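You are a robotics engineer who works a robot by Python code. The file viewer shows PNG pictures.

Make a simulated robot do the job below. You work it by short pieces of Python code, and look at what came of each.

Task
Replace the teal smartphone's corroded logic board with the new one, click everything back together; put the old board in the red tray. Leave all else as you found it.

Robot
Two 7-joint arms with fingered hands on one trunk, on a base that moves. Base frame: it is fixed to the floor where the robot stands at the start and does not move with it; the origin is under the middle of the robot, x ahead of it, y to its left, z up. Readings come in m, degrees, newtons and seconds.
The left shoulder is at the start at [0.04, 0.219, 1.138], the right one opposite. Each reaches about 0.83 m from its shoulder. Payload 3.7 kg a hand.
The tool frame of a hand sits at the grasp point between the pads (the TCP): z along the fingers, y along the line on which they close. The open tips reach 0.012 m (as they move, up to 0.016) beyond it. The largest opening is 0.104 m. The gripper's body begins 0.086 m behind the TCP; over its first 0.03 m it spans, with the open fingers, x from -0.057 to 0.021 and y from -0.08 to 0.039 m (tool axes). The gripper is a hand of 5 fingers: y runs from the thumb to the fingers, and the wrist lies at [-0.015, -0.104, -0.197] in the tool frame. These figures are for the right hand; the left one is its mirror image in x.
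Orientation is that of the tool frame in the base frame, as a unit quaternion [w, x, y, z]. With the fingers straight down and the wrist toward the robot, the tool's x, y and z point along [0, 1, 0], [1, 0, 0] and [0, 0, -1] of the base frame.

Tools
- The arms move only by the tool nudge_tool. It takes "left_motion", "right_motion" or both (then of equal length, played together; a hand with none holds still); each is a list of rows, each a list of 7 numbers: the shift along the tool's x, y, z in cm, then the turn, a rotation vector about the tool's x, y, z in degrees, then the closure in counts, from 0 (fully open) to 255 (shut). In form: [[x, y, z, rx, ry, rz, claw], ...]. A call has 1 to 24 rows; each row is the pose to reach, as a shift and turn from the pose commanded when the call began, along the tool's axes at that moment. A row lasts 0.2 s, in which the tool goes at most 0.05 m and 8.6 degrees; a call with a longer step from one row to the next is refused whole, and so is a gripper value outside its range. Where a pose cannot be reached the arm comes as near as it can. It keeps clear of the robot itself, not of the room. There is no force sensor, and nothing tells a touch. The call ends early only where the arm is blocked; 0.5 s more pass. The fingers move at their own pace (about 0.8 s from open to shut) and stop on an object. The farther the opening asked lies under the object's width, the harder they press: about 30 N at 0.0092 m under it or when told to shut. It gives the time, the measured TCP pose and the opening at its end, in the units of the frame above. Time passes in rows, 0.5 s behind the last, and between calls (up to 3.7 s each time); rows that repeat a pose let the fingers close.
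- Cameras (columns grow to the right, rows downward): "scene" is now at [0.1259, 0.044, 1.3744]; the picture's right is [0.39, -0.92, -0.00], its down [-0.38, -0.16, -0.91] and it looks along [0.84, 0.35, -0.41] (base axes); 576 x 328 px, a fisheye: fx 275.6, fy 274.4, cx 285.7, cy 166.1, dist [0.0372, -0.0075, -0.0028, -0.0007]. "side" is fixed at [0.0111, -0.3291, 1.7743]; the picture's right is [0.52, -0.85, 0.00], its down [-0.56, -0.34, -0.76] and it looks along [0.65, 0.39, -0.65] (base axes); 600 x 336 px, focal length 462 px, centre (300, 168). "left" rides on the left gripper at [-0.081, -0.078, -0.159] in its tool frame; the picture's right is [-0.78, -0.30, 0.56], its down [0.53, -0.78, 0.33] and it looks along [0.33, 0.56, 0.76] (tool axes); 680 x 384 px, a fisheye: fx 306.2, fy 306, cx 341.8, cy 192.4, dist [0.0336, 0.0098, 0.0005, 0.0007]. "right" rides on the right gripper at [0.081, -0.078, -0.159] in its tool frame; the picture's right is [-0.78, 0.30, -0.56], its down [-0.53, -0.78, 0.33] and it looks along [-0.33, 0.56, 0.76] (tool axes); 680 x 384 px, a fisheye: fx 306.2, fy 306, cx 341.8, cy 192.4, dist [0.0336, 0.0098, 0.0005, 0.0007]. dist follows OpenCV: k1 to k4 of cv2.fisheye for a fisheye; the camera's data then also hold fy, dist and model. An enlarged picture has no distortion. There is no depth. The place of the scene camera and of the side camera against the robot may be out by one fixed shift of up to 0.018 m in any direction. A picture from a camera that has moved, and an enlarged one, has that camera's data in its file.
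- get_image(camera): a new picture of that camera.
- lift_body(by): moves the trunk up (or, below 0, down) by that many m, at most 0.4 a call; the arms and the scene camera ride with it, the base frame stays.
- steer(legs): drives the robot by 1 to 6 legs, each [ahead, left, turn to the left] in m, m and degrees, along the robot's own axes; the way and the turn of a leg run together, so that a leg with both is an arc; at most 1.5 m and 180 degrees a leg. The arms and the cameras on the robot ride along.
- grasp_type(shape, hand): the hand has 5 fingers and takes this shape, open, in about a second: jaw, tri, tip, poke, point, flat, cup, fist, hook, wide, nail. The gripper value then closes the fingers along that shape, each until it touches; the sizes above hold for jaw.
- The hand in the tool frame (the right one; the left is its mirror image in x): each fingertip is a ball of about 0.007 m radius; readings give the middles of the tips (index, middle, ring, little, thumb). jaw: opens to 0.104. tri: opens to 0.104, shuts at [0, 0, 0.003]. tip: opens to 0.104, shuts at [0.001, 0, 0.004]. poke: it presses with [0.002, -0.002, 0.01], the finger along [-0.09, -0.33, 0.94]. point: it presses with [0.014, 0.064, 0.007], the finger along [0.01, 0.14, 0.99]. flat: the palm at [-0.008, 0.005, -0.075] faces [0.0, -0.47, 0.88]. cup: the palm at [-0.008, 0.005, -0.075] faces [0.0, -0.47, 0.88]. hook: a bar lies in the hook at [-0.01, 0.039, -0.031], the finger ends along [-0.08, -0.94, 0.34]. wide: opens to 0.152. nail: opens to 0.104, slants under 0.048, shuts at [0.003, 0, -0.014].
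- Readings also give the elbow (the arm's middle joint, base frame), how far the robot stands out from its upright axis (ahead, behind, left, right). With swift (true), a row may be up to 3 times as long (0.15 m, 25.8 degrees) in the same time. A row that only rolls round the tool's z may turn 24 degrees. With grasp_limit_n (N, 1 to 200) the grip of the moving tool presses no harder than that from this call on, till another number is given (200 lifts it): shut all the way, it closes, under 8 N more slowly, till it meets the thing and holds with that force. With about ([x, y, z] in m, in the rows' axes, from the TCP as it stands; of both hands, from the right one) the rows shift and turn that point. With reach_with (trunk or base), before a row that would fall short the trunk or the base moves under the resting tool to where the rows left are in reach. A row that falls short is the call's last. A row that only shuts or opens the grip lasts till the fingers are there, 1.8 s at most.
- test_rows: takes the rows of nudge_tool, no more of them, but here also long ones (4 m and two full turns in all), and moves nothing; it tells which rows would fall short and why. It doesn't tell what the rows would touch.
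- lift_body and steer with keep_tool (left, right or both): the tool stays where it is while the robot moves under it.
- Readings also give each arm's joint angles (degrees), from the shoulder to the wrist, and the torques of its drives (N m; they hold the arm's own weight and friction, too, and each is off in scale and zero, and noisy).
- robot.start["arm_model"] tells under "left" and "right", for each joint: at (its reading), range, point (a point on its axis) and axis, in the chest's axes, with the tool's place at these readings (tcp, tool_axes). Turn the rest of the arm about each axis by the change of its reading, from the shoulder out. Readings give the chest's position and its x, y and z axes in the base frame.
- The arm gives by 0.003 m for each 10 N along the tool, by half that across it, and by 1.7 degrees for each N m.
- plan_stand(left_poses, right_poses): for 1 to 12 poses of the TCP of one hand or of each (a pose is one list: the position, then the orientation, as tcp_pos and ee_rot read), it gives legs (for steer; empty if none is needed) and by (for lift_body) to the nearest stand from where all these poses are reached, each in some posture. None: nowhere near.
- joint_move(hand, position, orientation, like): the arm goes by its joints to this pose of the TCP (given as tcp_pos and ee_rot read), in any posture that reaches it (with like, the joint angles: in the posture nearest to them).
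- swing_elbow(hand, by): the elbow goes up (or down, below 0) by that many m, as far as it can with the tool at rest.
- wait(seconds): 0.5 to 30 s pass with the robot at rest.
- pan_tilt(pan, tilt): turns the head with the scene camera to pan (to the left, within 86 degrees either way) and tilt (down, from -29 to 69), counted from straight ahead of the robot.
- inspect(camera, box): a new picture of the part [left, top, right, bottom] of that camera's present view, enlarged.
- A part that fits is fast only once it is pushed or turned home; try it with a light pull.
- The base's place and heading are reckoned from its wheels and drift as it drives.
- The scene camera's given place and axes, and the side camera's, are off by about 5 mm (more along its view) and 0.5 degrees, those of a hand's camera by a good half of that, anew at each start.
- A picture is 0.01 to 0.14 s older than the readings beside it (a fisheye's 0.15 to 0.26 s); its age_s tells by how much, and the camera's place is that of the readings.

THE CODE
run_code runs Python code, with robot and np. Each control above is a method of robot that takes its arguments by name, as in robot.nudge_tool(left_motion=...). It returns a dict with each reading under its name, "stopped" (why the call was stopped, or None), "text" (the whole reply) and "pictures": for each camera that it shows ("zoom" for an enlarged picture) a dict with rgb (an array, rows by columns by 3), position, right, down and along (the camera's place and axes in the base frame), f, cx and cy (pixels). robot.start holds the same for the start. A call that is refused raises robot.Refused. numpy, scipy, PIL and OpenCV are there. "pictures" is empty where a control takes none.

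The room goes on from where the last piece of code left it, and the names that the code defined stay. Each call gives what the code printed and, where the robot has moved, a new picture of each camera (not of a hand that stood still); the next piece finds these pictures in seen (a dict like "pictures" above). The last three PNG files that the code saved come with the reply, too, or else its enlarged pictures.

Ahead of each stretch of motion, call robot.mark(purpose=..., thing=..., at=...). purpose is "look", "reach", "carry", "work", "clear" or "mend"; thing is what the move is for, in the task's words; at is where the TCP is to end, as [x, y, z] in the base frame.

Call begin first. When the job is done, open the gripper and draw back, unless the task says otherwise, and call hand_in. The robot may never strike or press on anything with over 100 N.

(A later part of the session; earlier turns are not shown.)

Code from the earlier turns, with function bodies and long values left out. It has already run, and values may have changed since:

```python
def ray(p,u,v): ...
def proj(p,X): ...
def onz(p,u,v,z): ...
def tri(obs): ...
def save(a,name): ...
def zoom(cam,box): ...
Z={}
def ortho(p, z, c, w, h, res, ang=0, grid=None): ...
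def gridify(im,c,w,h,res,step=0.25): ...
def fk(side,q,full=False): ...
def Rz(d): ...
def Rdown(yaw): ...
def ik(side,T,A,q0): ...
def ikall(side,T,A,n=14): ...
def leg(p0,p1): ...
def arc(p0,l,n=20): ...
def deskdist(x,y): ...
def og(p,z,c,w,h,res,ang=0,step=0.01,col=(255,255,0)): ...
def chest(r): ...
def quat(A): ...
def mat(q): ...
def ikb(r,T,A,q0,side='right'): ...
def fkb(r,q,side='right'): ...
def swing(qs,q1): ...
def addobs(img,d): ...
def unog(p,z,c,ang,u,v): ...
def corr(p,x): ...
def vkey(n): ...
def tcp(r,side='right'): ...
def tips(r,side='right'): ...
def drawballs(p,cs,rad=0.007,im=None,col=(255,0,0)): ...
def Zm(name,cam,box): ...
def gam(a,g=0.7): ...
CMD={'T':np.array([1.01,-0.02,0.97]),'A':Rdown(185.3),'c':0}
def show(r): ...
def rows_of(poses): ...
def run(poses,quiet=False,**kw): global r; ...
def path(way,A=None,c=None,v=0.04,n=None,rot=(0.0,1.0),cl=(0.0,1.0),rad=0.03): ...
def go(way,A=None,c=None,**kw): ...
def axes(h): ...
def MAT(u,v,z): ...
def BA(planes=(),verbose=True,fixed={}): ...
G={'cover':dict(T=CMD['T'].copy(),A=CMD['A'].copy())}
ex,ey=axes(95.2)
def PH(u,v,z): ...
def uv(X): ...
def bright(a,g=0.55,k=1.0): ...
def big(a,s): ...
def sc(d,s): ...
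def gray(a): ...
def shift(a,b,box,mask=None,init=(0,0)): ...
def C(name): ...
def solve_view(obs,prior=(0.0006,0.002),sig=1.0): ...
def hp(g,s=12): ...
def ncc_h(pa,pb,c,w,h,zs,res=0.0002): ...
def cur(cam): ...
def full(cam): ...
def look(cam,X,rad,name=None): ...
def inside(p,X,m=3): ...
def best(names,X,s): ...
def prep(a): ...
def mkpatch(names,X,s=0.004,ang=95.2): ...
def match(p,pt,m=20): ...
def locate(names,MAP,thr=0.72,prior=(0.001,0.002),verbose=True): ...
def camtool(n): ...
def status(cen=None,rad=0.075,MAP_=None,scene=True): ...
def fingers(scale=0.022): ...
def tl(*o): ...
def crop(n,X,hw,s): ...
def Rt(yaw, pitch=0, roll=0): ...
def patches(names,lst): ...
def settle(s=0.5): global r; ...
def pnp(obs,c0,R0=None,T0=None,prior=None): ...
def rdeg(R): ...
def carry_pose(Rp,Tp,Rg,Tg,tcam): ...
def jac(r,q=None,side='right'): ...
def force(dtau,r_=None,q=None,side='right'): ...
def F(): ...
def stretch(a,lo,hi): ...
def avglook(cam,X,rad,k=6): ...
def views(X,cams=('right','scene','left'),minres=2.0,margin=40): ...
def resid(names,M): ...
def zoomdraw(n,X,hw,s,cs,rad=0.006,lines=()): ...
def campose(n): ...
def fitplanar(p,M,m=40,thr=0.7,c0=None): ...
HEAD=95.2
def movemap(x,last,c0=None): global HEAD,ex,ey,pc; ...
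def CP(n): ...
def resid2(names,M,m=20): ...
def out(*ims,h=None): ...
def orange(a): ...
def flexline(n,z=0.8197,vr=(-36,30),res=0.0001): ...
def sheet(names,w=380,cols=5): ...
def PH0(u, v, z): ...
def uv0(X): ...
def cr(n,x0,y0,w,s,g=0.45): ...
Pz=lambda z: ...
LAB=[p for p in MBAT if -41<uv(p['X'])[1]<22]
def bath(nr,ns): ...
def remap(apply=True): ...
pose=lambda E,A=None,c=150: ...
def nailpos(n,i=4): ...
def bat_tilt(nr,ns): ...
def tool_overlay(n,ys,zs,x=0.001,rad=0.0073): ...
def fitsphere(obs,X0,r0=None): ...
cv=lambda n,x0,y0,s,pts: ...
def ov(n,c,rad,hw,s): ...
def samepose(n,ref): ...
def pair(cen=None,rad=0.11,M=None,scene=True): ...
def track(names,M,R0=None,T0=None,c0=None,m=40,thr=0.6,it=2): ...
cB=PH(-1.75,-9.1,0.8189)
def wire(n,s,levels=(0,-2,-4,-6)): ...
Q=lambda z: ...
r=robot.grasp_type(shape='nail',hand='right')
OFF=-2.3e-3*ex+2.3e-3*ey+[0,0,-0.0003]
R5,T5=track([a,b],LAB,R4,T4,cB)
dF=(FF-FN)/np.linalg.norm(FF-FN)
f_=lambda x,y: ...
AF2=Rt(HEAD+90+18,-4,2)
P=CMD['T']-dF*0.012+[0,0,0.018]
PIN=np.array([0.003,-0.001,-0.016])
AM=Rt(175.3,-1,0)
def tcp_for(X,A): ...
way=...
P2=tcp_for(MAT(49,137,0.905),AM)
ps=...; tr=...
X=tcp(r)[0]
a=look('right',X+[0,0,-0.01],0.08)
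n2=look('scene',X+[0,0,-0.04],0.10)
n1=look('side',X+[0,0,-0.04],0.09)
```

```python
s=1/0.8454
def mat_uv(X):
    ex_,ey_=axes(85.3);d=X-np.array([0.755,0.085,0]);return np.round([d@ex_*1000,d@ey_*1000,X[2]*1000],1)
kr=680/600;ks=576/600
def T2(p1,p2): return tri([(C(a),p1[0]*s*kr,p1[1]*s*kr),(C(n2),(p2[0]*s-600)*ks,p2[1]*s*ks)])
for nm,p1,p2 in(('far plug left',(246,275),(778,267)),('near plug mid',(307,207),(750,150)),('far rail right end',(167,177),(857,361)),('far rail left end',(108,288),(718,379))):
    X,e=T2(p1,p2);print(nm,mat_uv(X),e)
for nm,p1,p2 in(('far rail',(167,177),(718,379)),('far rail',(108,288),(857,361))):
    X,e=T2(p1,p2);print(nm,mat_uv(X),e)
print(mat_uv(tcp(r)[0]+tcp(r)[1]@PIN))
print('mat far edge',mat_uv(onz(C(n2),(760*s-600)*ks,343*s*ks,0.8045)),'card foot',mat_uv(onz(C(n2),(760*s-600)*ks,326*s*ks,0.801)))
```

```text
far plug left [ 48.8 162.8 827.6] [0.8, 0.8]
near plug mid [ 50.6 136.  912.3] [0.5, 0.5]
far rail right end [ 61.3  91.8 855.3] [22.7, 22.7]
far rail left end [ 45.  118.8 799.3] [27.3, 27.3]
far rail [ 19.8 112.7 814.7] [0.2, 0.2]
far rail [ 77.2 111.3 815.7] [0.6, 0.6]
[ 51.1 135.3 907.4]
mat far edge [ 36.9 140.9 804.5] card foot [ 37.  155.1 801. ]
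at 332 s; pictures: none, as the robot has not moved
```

```python
pts=[(112,0.895),(107,0.885),(92,0.878),(73,0.864),(58.5,0.846),(52.5,0.836),(47.5,0.822),(46.5,0.8145)]
way=[tcp_for(MAT(48,v,z),AM) for v,z in pts]
robot.mark(purpose='carry',thing='flex cable',at=[float(x) for x in way[-1]])
ps=path(way,AM,n=18,rad=0.008)
run(ps);F()
X=MAT(48,80,0.812)
a=look('right',X,0.07);n2=look('scene',X,0.07);n1=look('side',X,0.06)
out(gam(Z[a]['rgb']),gam(Z[n2]['rgb']),gam(Z[n1]['rgb']),h=600)
```

```text
t 337.0 stop None tcp [0.8099 0.129  0.8005] err mm [1.9 0.7 1.7] deg [-0.27  0.23  0.08] w 0.0094 
  tips [0.0031, 0.0116, -0.0141] [-0.009, -0.0037, -0.0513] [0.0024, -0.0122, -0.0145] 
  q [67.1, 30.3, -76.8, 71.2, 98.9, -56.9, -48.8] tau [13.58, 1.93, 6.91, 2.47, 0.36, 0.41, -0.04] chest [0.7902, -0.4232, 1.1349]
Traceback (most recent call last):
  File "code95", line 9, in force
    J=jac(r if r_ is None else r_,q,side); F=np.linalg.lstsq(J.T/WT[:,None],np.array(dtau)/WT,rcond=None)[0]
  File "code95", line 3, in jac
    q=np.array(r[side+'_joint angles'] if q is None else q,float); t0=fkb(r,q,side)[0]; J=np.zeros((3,7))
                                                                      ~~~^^^^^^^^^^
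  File "code23", line 9, in fkb
    c,C=chest(r); T,A,P=fk(side,q,True); return C@T+c,C@A,P@C.T+c
                        ~~^^^^^^^^^^^^^
  File "code10", line 4, in fk
    m=AM[side]; R=np.eye(3); t=np.zeros(3); P=[]
      ~~^^^^^^
IndexError: only integers, slices (`:`), ellipsis (`...`), numpy.newaxis (`None`) and integer or boolean arrays are valid indices
at 337 s; pictures: scene, right, side
```

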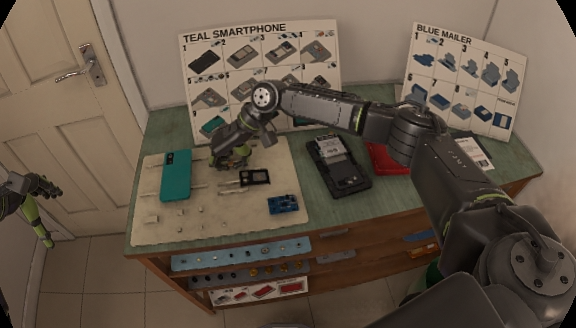

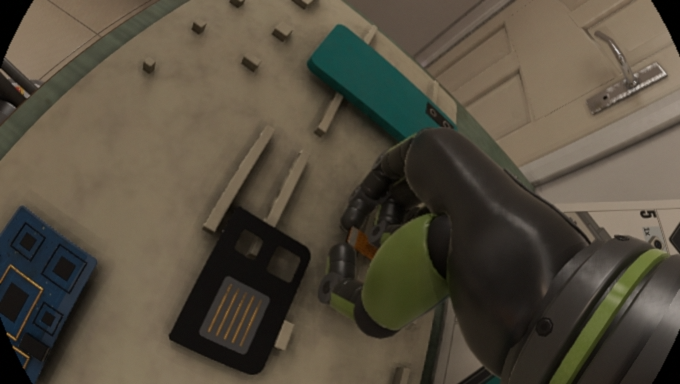

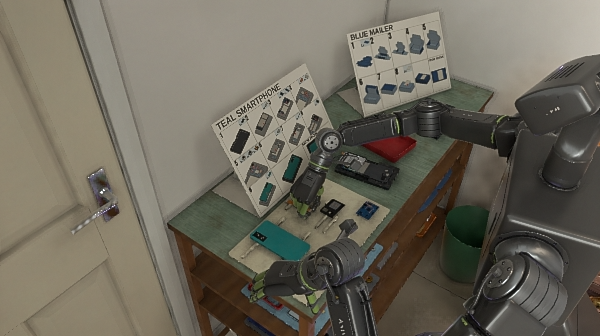

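```python
AMAT=AM;AM=robot.start['arm_model']
import types
used=set()
def names_of(co):
    s_=set(co.co_names)
    for c_ in co.co_consts:
        if isinstance(c_,types.CodeType): s_|=names_of(c_)
    return s_
for k_,v_ in list(globals().items()):
    if isinstance(v_,types.FunctionType) and v_.__code__.co_filename.startswith('code'): used|=names_of(v_.__code__)
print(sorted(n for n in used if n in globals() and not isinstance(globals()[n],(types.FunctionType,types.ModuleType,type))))
F()
X=MAT(48,80,0.812)
a=look('right',X,0.07);n2=look('scene',X,0.07);n1=look('side',X,0.06)
out(gam(Z[a]['rgb']),gam(Z[n2]['rgb']),gam(Z[n1]['rgb']),h=600)
```

```text
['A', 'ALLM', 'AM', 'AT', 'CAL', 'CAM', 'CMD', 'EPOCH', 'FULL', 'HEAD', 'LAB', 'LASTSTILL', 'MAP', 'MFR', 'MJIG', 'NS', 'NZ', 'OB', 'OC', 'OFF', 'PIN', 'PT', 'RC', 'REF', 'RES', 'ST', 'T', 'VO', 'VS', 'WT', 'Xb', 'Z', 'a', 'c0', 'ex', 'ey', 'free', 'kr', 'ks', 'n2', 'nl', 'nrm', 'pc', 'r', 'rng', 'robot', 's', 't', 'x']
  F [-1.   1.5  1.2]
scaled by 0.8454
at 337 s; pictures: v171.png
```

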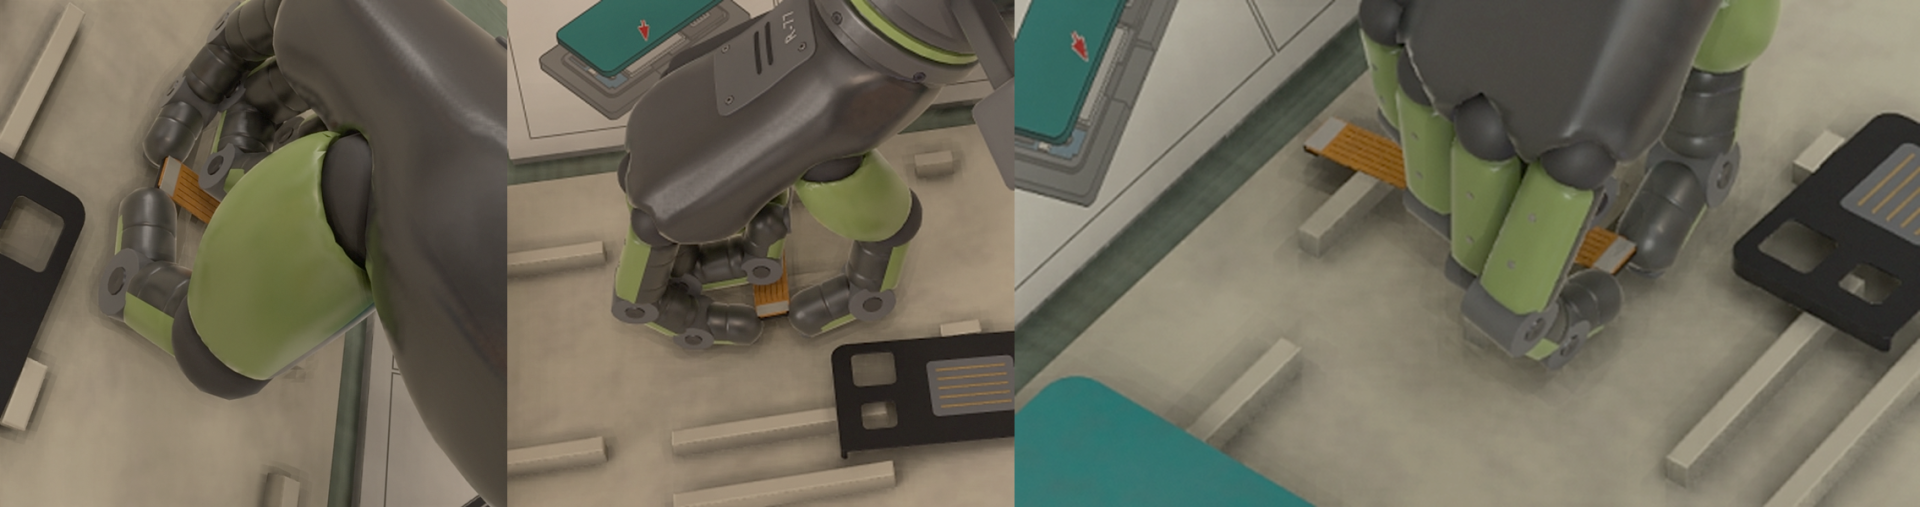

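```python
G['flex_rest']=dict(T=CMD['T'].copy(),A=AMAT.copy())
P0=CMD['T'].copy()
robot.mark(purpose='clear',thing='flex cable',at=[float(x) for x in P0+[0,0,0.03]])
run([(P0,AMAT,205),(P0,AMAT,205),(P0+[0,0,0.004],AMAT,205),(P0+[0,0,0.016],AMAT,205)],quiet=True)
AN=Rt(HEAD+90.3,-3.2,0);P=PH(5.0,48.8,0.828)
robot.mark(purpose='reach',thing='battery',at=[float(x) for x in P])
go([P0+[0.01,0,0.06],P+[0,0,0.035],P],AN,115,n=15,cl=(0.2,0.7),rad=0.03)
a,b=pair(PH(0,40,0.82),0.10)
R5,T5=track([a,b],LAB,R5,T5,cB)
t,A=camtool(a);tp=np.array(r['right_fingertips']);Xi=t+A@tp[0];Xt=t+A@tp[4]
print('tips in battery frame',np.round(uv(cB+R5.T@(Xi-T5))-uv(cB),1),np.round(uv(cB+R5.T@(Xt-T5))-uv(cB),1))
n2=look('scene',MAT(48,80,0.812),0.07)
out(Z[a]['rgb'],Z[b]['rgb'],Z[n2]['rgb'])
```

```text
t 342.8 stop None tcp [1.0675 0.1206 0.831 ] err mm [0.1 0.4 3. ] deg [-0.31  0.28  0.07] w 0.0568 
  tips [0.0002, 0.0354, -0.0072] [-0.0095, -0.0042, -0.0474] [-0.0006, -0.0374, -0.0078] 
  q [64.9, 53.7, -68.4, 61.4, 117.4, -79.9, -87.3] tau [11.46, 5.42, 6.24, 2.04, 0.53, 0.05, 0.03] chest [0.7902, -0.4226, 1.1376]
locate right 30 patches; offset [ 2.32  1.28  1.55 -4.09 -1.85 -0.46] median res 0.67
locate scene 19 patches; offset [-1.77 -1.01  1.44  0.08 -0.31  0.76] median res 0.62
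cam TCP [  4.5  51.8 829.9] cmd [  5.   48.8 828. ]
track 26 obs; centre [  3.8  56.3 823.8] moved [ 5.5 65.4  4.9] rot [0.9 1.9 0.3] res 0.1
tips in battery frame [-34.8  -4.4  14.1] [38.  -3.5 13.1]
scaled by 0.9412
at 343 s; pictures: scene, right, side, v172.png
```

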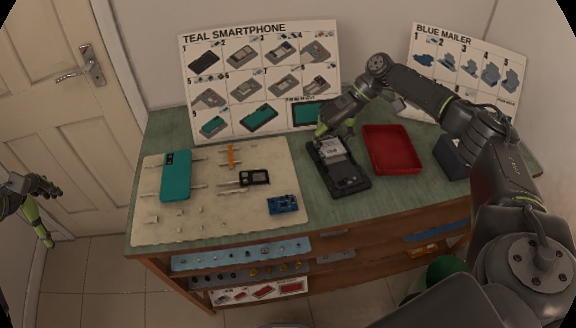

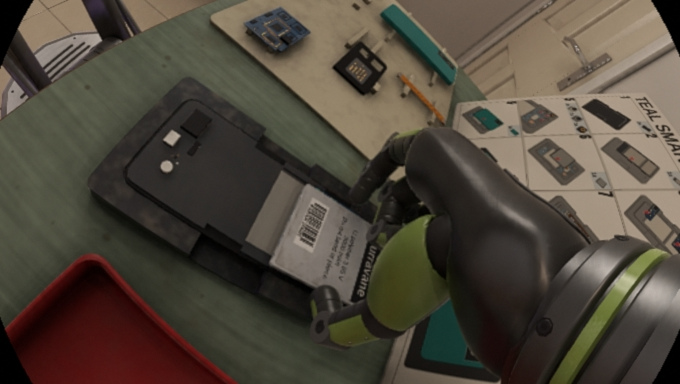

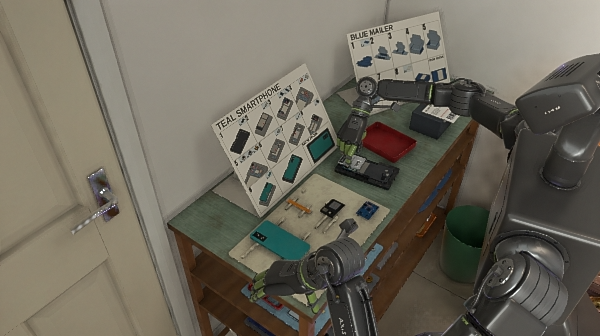

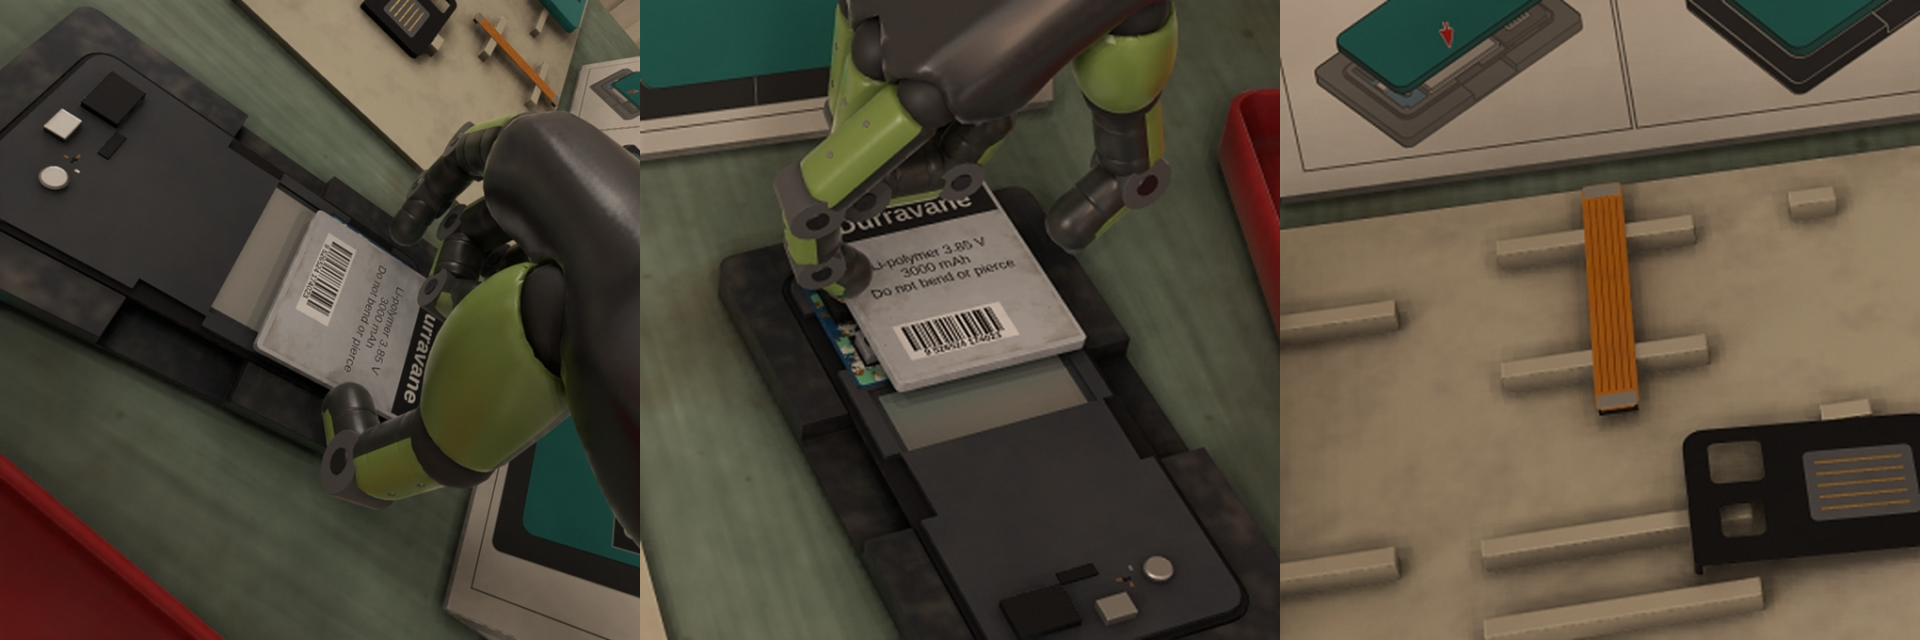

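```python
CMD['T']=CMD['T']+ex*0.0012+ey*0.0006+[0,0,0.0018]
P=CMD['T']-ex*0.0016-ey*0.0015+[0,0,-0.0111];print(uv(P))
robot.mark(purpose='reach',thing='battery',at=[float(x) for x in P])
ps=path([P],n=4)
run(ps+[(P,AN,145)],grasp_limit_n=3.5);F()
P2=P+[0,0,0.004]
robot.mark(purpose='carry',thing='battery',at=[float(x) for x in P2])
go([P2],n=3)
a,b=pair(PH(0,40,0.82),0.10)
R6,T6=track([a,b],LAB,R5,T5,cB)
def tipsin(a,R_,T_,c_=cB):
    t,A=camtool(a);tp=np.array(r['right_fingertips'])
    print('tips in part frame',*[np.round(uv(c_+R_.T@(t+A@tp[i]-T_))-uv(c_),1) for i in(0,4)])
tipsin(a,R6,T6)
c=look('side',PH(-10,45,0.82),0.07)
out(Z[a]['rgb'],Z[b]['rgb'],Z[c]['rgb'])
```

```text
[  4.6  47.9 818.7]
t 344.8 stop None tcp [1.0656 0.1192 0.8177] err mm [-1.5 -0.1 -1. ] deg [-0.31  0.28  0.07] w 0.0438 
  tips [0.0009, 0.0288, -0.0142] [-0.0094, -0.0044, -0.047] [0.0006, -0.0307, -0.0145] 
  q [63.6, 53.3, -68.3, 61.2, 117.3, -78.9, -88.0] tau [11.66, 5.45, 6.2, 1.84, 0.6, -0.07, -0.04] chest [0.7901, -0.4226, 1.1375]
  F [-0.  -0.4  0.8]
t 345.7 stop None tcp [1.0658 0.1192 0.8217] err mm [-1.3 -0.1 -1. ] deg [-0.31  0.28  0.07] w 0.044 
  tips [0.0009, 0.0288, -0.0142] [-0.0094, -0.0044, -0.047] [0.0006, -0.0307, -0.0145] 
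  q [63.8, 53.5, -68.2, 61.5, 117.2, -79.1, -87.7] tau [11.85, 5.83, 6.35, 2.24, 0.62, -0.1, 0.04] chest [0.7901, -0.4226, 1.1375]
locate right 26 patches; offset [ 0.54  0.66  1.75 -2.76 -2.41 -0.91] median res 0.67
locate scene 21 patches; offset [-1.05 -1.18  1.61 -0.16 -1.35  0.96] median res 0.39
cam TCP [  1.8  49.5 821. ] cmd [  4.6  47.9 822.7]
track 19 obs; centre [  0.5  56.3 823.9] moved [ 2.2 65.4  5. ] rot [ 1.1  2.3 -1.5] res 0.15
tips in part frame [-27.   -8.3  12. ] [32.5 -6.1 11.3]
scaled by 0.7459
at 346 s; pictures: scene, right, side, v173.png
```

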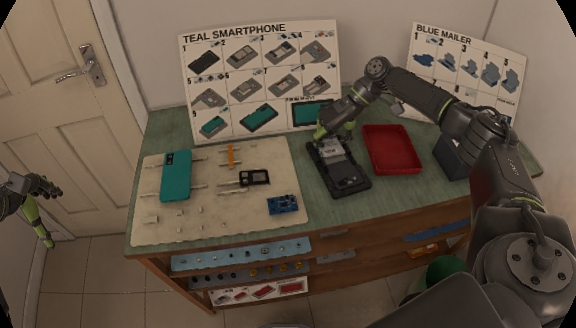

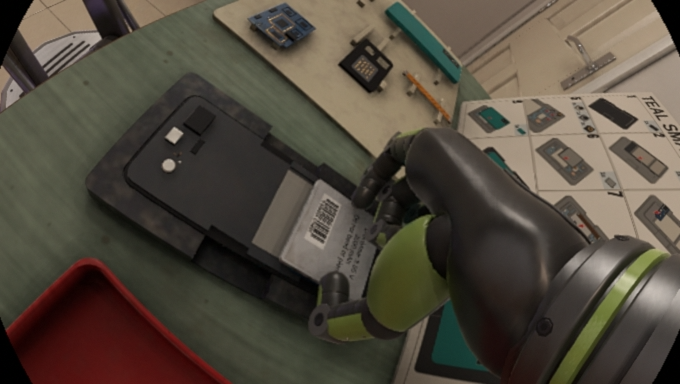

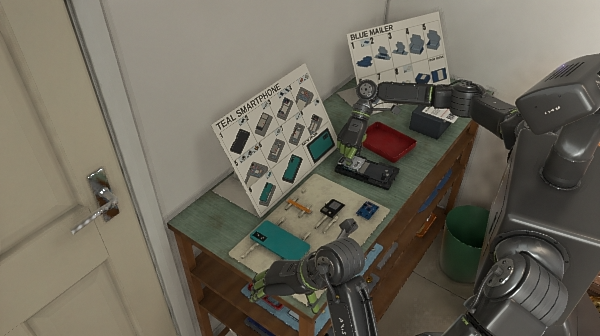

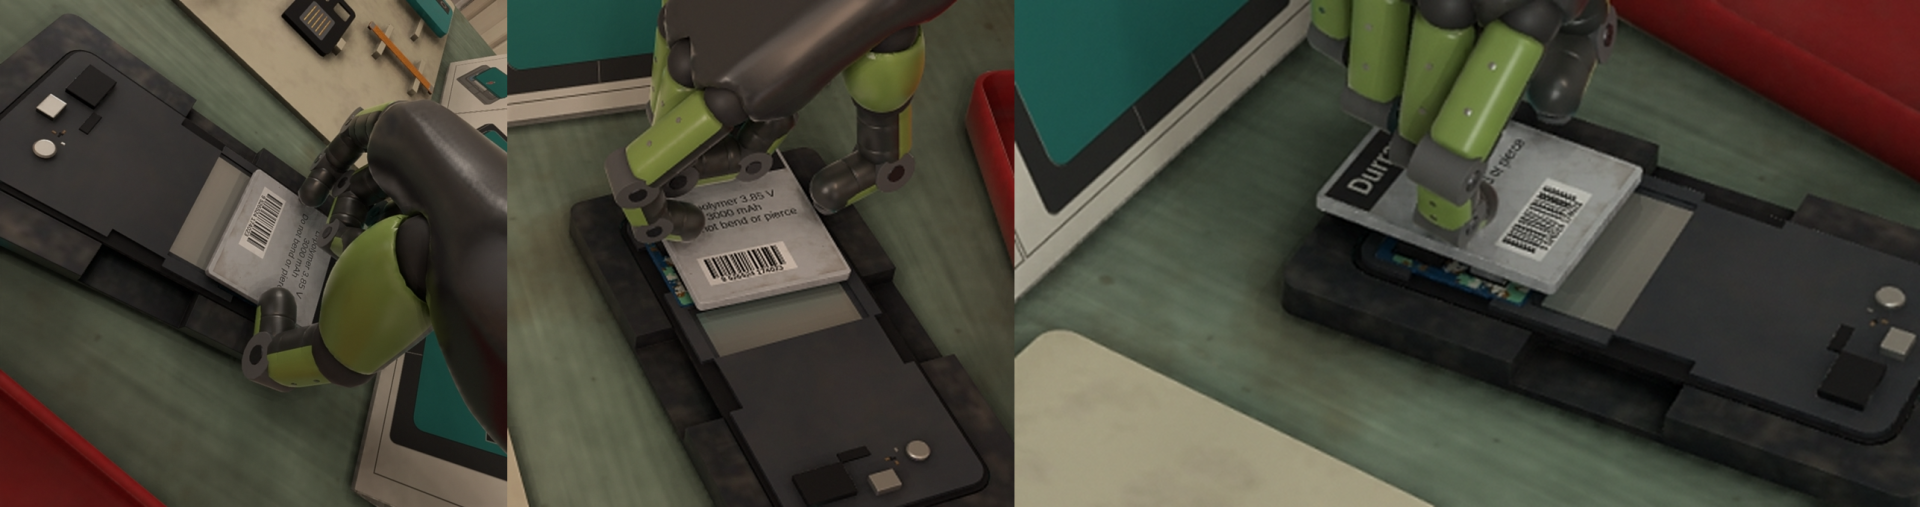

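```python
AN=Rt(HEAD+88.7,-2.8,0)
P1=CMD['T']-ex*0.0027+ey*0.0017+[0,0,0.001];P=P1+[0,0,-0.0042];print(uv(P))
robot.mark(purpose='mend',thing='battery',at=[float(x) for x in P])
run([(P1,AN,130),(P1,AN,115),(P1,AN,115),((P+P1)/2,AN,115),(P,AN,115)]);F()
a,b=pair(PH(0,40,0.82),0.10)
R6,T6=track([a,b],LAB,R6,T6,cB);tipsin(a,R6,T6)
```

```text
[  1.9  49.6 819.5]
t 347.2 stop None tcp [1.0637 0.1211 0.8189] err mm [-0.6  0.2 -0.6] deg [-0.19  0.03  0.05] w 0.0564 
  tips [0.0004, 0.0356, -0.0076] [-0.0094, -0.0044, -0.047] [0.0005, -0.0364, -0.0078] 
  q [63.5, 53.7, -68.2, 62.7, 116.5, -77.3, -85.7] tau [11.31, 5.14, 6.44, 1.99, 0.59, 0.08, -0.05] chest [0.7902, -0.4226, 1.1375]
  F [-0.4  0.2  0.4]
locate right 27 patches; offset [ 1.74 -2.19 -0.13 -1.53 -0.33  0.14] median res 0.73
locate scene 18 patches; offset [-1.08 -1.48  1.12 -0.79 -1.39  0.66] median res 0.59
cam TCP [ -1.   51.6 820.8] cmd [  1.9  49.6 819.5]
track 21 obs; centre [  0.5  56.4 823.9] moved [ 2.2 65.5  5. ] rot [ 0.9  2.  -1.7] res 0.1
tips in part frame [-36.8  -5.4   4.9] [35.2 -5.   4.4]
at 347 s; pictures: scene, right, side, 1063_zoom.png, 1065_zoom.png
```

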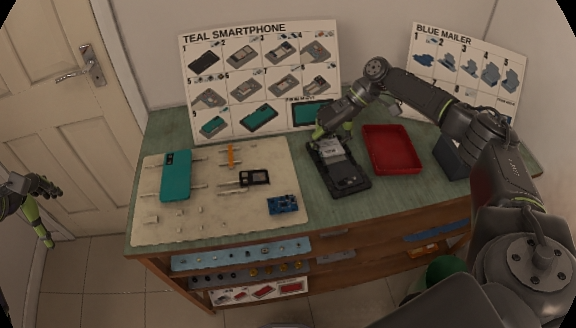

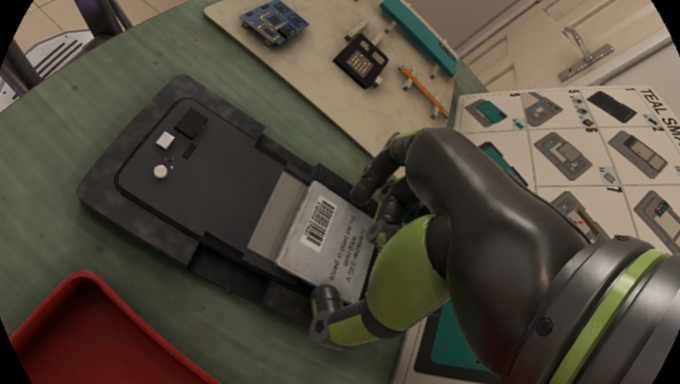

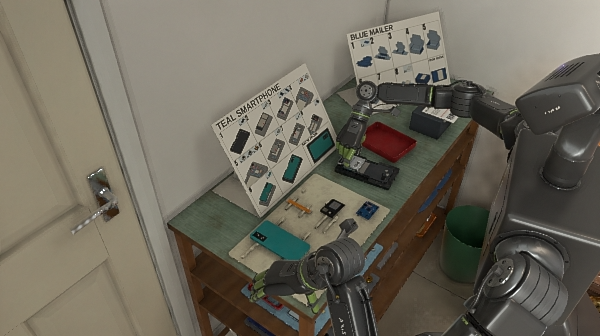

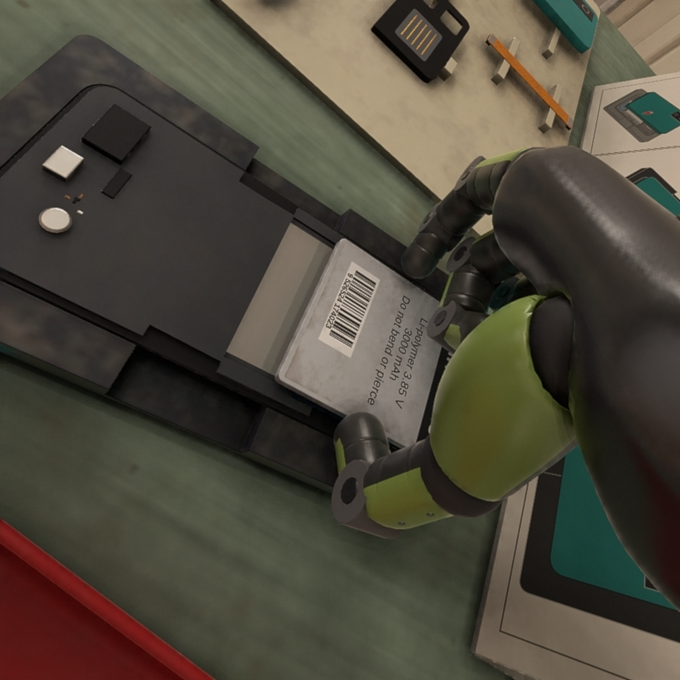

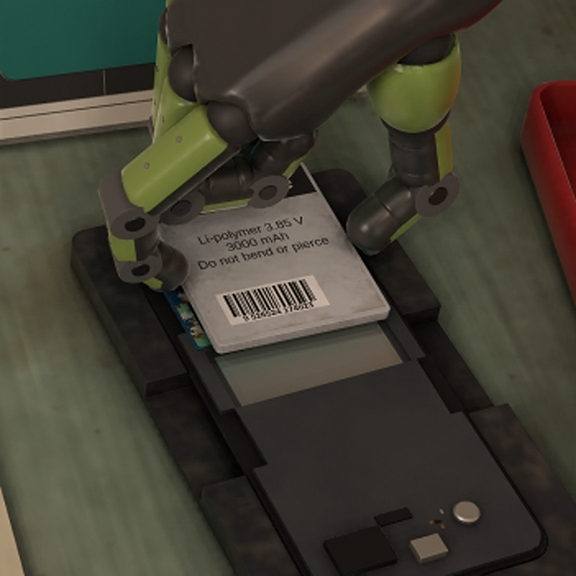

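```python
P=CMD['T']+ex*0.0005+[0,0,-0.0034];print(uv(P))
robot.mark(purpose='reach',thing='battery',at=[float(x) for x in P])
run([(P,AN,115),(P,AN,115),(P,AN,115),(P,AN,145)],grasp_limit_n=3.5);F()
if r['right_gripper_width']>0.051:
    P2=P+[0,0,0.0065]
    robot.mark(purpose='carry',thing='battery',at=[float(x) for x in P2])
    go([P2],n=4)
a,b=pair(PH(0,40,0.82),0.10)
R7,T7=track([a,b],LAB,R6,T6,cB);tipsin(a,R7,T7)
c=look('side',PH(-10,45,0.82),0.07)
out(Z[a]['rgb'],Z[b]['rgb'],Z[c]['rgb'])
```

```text
[  2.4  49.6 816.1]
t 348.5 stop None tcp [1.0642 0.1203 0.8168] err mm [-0.6 -0.6  0.7] deg [-0.19  0.03  0.05] w 0.0565 
  tips [0.0, 0.0351, -0.0074] [-0.0085, -0.0041, -0.0505] [0.0007, -0.0346, -0.0089] 
  q [63.2, 53.6, -68.1, 62.3, 116.5, -77.2, -86.0] tau [11.3, 5.07, 5.8, 1.68, 0.47, 0.01, -0.04] chest [0.7901, -0.4229, 1.1376]
  F [-0.2 -0.2 -0.5]
t 350.0 stop None tcp [1.0627 0.1195 0.823 ] err mm [-2.1 -1.4  0.4] deg [-0.19  0.03  0.05] w 0.0555 
  tips [-0.0001, 0.0321, -0.0074] [-0.0093, -0.0045, -0.0535] [0.0004, -0.0325, -0.0093] 
  q [63.6, 53.9, -67.9, 63.0, 116.4, -77.6, -85.3] tau [11.9, 5.49, 6.02, 1.98, 0.58, 0.01, -0.03] chest [0.7902, -0.4227, 1.1375]
locate right 25 patches; offset [ 2.27 -1.    1.29 -0.17 -0.03 -1.67] median res 0.57
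locate scene 21 patches; offset [-1.45 -1.19  1.57 -0.1  -0.78  1.2 ] median res 0.51
cam TCP [ -0.7  51.3 822.6] cmd [  2.4  49.6 822.6]
track 20 obs; centre [ -0.5  56.4 824. ] moved [ 1.2 65.5  5.1] rot [ 0.3  2.2 -1.9] res 0.1
tips in part frame [-32.1  -5.3   6.3] [32.5 -5.1  7.6]
scaled by 0.7459
at 350 s; pictures: scene, right, side, v174.png
```

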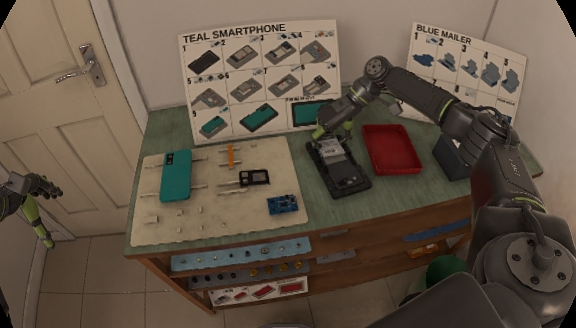

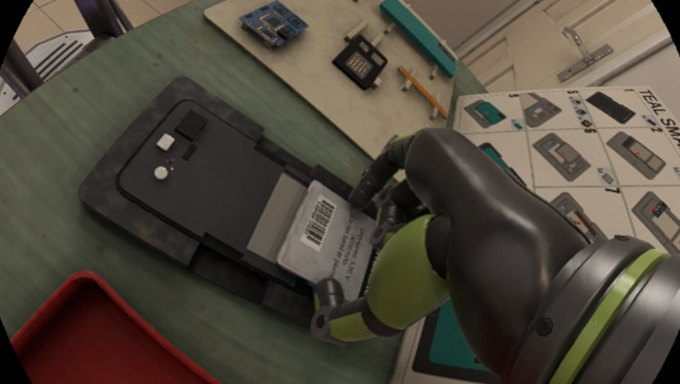

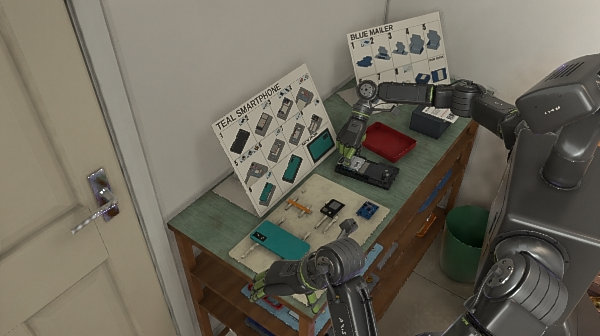

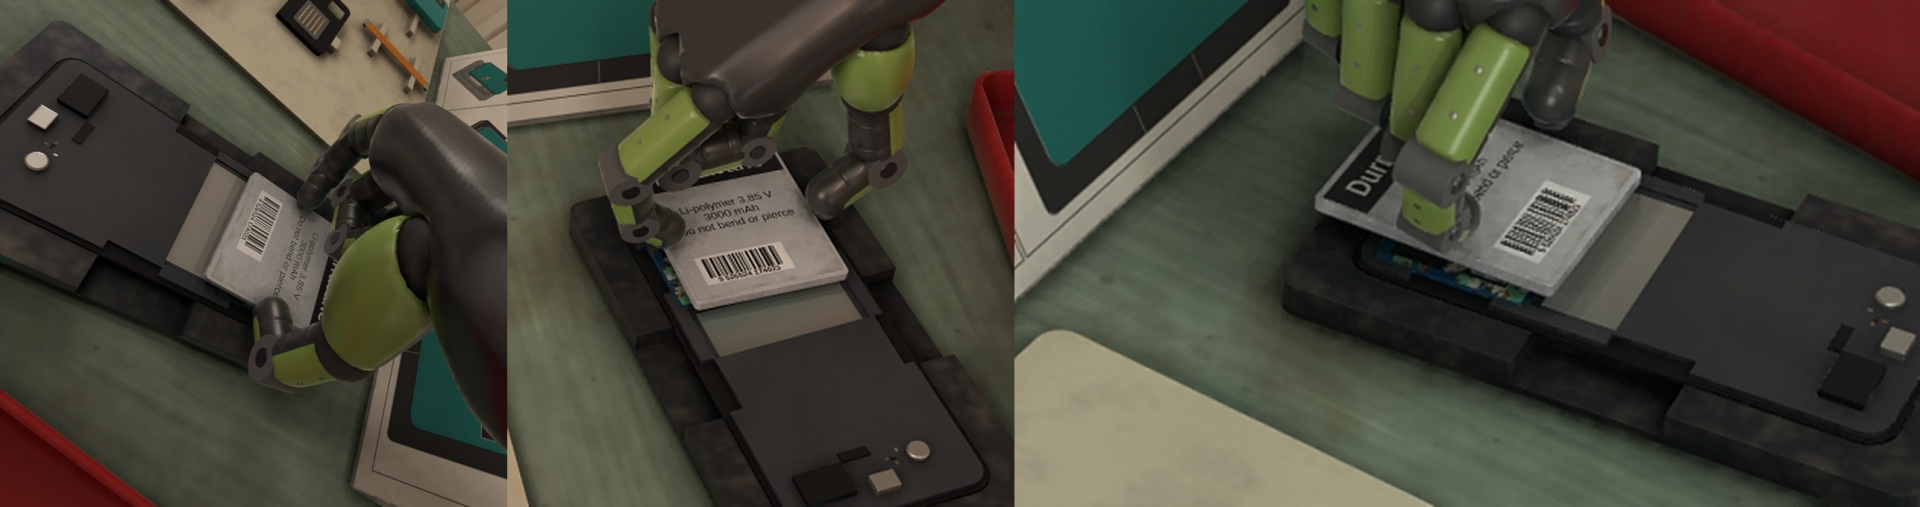

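```python
P1=CMD['T']+ex*0.0;P=P1+[0,0,-0.0046];print(uv(P))
robot.mark(purpose='mend',thing='battery',at=[float(x) for x in P])
run([(P1,AN,113),(P1,AN,113),((P+P1)/2,AN,113),(P,AN,113)]);F()
a,b=pair(PH(0,40,0.82),0.10)
R7,T7=track([a,b],LAB,R7,T7,cB);tipsin(a,R7,T7)
a2=look('right',PH(0,40,0.82),0.10);print(vkey(a2)==vkey(a))
out(Z[a]['rgb'],Z[b]['rgb'])
```

```text
[  2.4  49.6 818. ]
t 351.9 stop None tcp [1.0633 0.1188 0.8185] err mm [-1.5 -2.1  0.5] deg [-0.19  0.03  0.05] w 0.058 
  tips [-0.0005, 0.0361, -0.0061] [-0.0084, -0.0036, -0.0471] [-0.0001, -0.0376, -0.0071] 
  q [63.2, 53.7, -67.9, 62.6, 116.4, -77.3, -85.7] tau [10.98, 5.03, 5.97, 1.39, 0.5, 0.06, -0.05] chest [0.7901, -0.4227, 1.1376]
  F [-0.3  0.1 -0.5]
locate right 26 patches; offset [ 1.48 -0.67 -0.91 -1.89 -1.59 -1.32] median res 0.61
locate scene 16 patches; offset [-1.86 -1.26  2.02 -0.21  0.07  0.81] median res 0.59
cam TCP [ -0.9  51.3 819.3] cmd [  2.4  49.6 818. ]
track 23 obs; centre [ -0.4  56.2 824.3] moved [ 1.3 65.3  5.4] rot [ 1.8  2.1 -1.6] res 0.2
tips in part frame [-36.3  -4.5   1.6] [37.4 -4.5  1.9]
True
at 352 s; pictures: scene, right, side, v175.png
```

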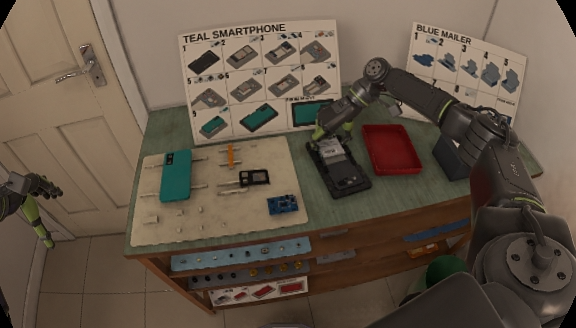

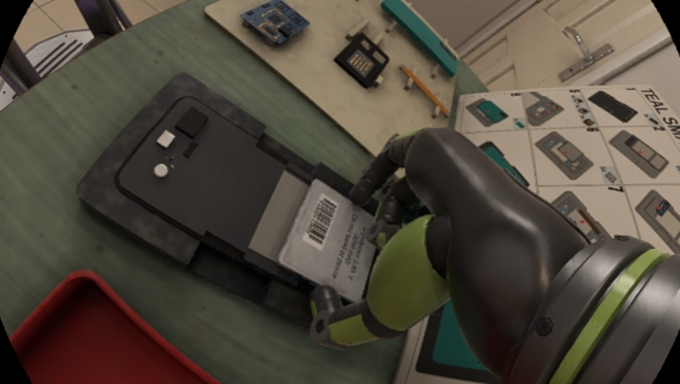

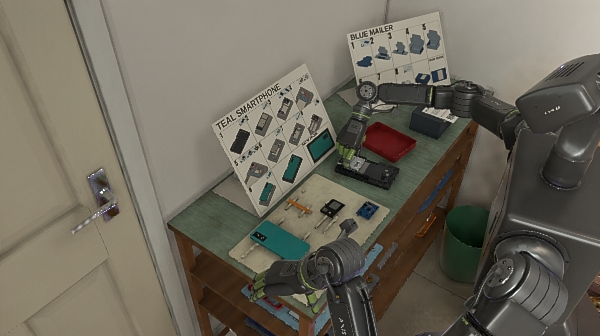

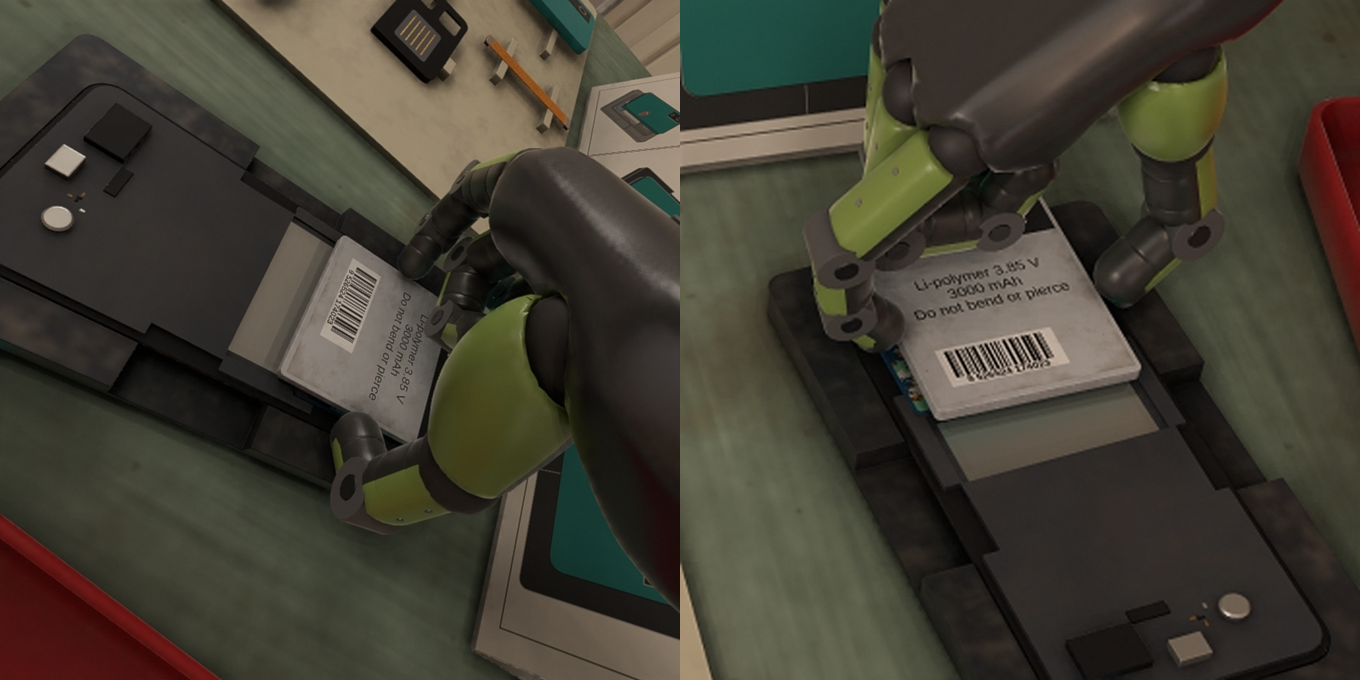

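```python
P=CMD['T']+[0,0,-0.0003]
robot.mark(purpose='reach',thing='battery',at=[float(x) for x in P])
run([(P,AN,145)],grasp_limit_n=3.5);F()
if r['right_gripper_width']>0.051:
    P2=P+[0,0,0.0045]
    robot.mark(purpose='carry',thing='battery',at=[float(x) for x in P2])
    go([P2],n=3)
a,b=pair(PH(0,40,0.82),0.10)
R8,T8=track([a,b],LAB,R7,T7,cB);tipsin(a,R8,T8)
c=look('side',PH(-10,45,0.82),0.07)
out(Z[a]['rgb'],Z[b]['rgb'],Z[c]['rgb'])
```

```text
t 352.7 stop None tcp [1.0634 0.1188 0.8183] err mm [-1.4 -2.1  0.6] deg [-0.19  0.03  0.05] w 0.0557 
  tips [0.0001, 0.0343, -0.0073] [-0.0088, -0.0043, -0.0482] [-0.0001, -0.0341, -0.0112] 
  q [63.2, 53.7, -67.9, 62.6, 116.4, -77.3, -85.7] tau [11.32, 5.75, 6.0, 1.98, 0.44, -0.01, -0.01] chest [0.7901, -0.4227, 1.1376]
  F [ 0.2 -0.3  0.1]
t 353.6 stop None tcp [1.0633 0.1211 0.8223] err mm [-1.5  0.2  0.1] deg [-0.19  0.03  0.05] w 0.0545 
  tips [-0.0004, 0.0332, -0.0081] [-0.0085, -0.0039, -0.0541] [-0.0004, -0.033, -0.0119] 
  q [63.4, 53.9, -67.8, 63.0, 116.3, -77.6, -85.4] tau [11.99, 5.64, 6.51, 2.08, 0.58, -0.06, 0.02] chest [0.7902, -0.4226, 1.1375]
locate right 23 patches; offset [ 0.75  0.55  4.42 -0.89 -2.09 -0.33] median res 0.59
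locate scene 18 patches; offset [-1.26 -1.24  2.42 -0.15 -0.75  1.14] median res 0.55
cam TCP [ -0.7  51.2 819.2] cmd [  2.4  49.6 822.2]
track 21 obs; centre [ -0.9  55.9 825.4] moved [ 0.8 65.   6.5] rot [ 2.2 -0.6 -1.4] res 0.25
tips in part frame [-32.5  -4.2   3.9] [33.8 -4.   3.9]
scaled by 0.7459
at 354 s; pictures: scene, right, side, v176.png
```

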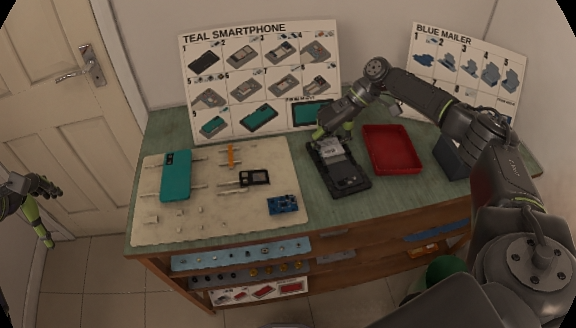

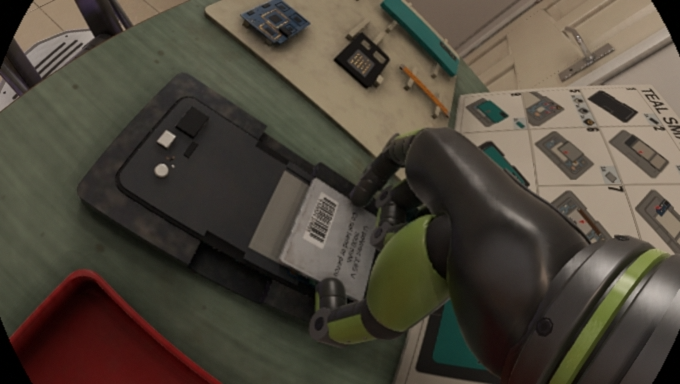

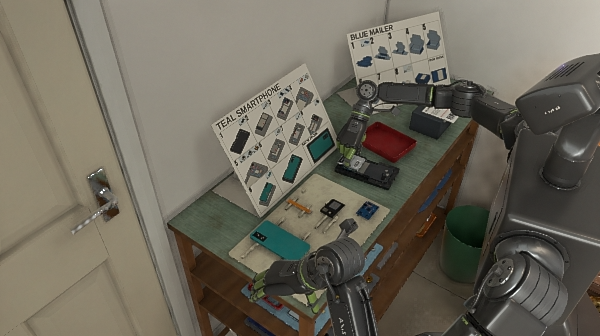

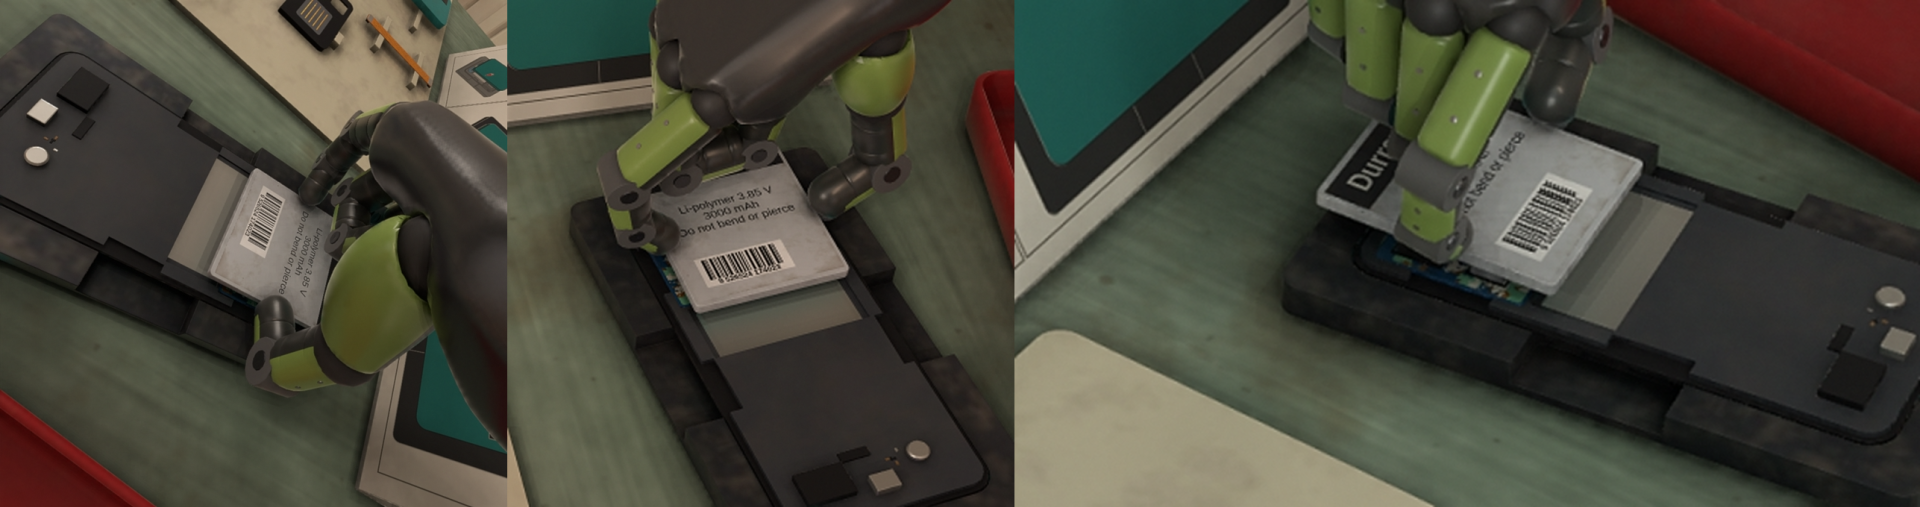

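```python
a,b=pair(PH(0,40,0.82),0.10)
R8,T8=track([a,b],LAB,R8,T8,cB);tipsin(a,R8,T8)
P2=CMD['T']+[0,0,0.003]
robot.mark(purpose='carry',thing='battery',at=[float(x) for x in P2])
go([P2],n=2);F()
a,b=pair(PH(0,40,0.82),0.10)
R9,T9=track([a,b],LAB,R8,T8,cB);tipsin(a,R9,T9)
c=look('side',PH(-10,45,0.82),0.07)
out(Z[a]['rgb'],Z[b]['rgb'],Z[c]['rgb'])
```

```text
locate right 28 patches; offset [ 0.87 -0.    4.28 -3.42 -2.52 -0.97] median res 0.63
locate scene 18 patches; offset [-1.07 -1.22  2.03 -0.17 -1.14  0.96] median res 0.70
cam TCP [ -0.6  51.2 819.4] cmd [  2.4  49.6 822.2]
track 21 obs; centre [ -0.9  56.  825.4] moved [ 0.8 65.1  6.5] rot [ 2.2 -0.6 -1.4] res 0.2
tips in part frame [-32.4  -4.3   4.1] [33.9 -4.1  4.2]
t 354.3 stop None tcp [1.0632 0.1203 0.825 ] err mm [-1.6 -0.6 -0.2] deg [-0.19  0.03  0.05] w 0.0545 
  tips [-0.0004, 0.0332, -0.0081] [-0.0085, -0.0039, -0.0541] [-0.0004, -0.033, -0.0119] 
  q [63.6, 54.1, -67.6, 63.3, 116.2, -77.8, -85.1] tau [11.98, 5.75, 6.38, 2.13, 0.58, -0.08, 0.01] chest [0.7902, -0.4226, 1.1376]
  F [ 0.3 -0.6  1.5]
locate right 21 patches; offset [ 1.29 -0.35  2.93  0.55  0.17 -1.07] median res 0.61
locate scene 21 patches; offset [-1.87 -1.45  1.63 -0.49 -0.16  1.05] median res 0.60
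cam TCP [ -0.5  51.2 822.8] cmd [  2.4  49.6 825.2]
track 21 obs; centre [ -0.7  55.9 828.7] moved [ 1.  65.   9.8] rot [ 2.4 -0.7 -1.4] res 0.25
tips in part frame [-32.5  -4.2   4.3] [33.9 -4.   4.3]
scaled by 0.7459
at 354 s; pictures: scene, right, side, v177.png
```

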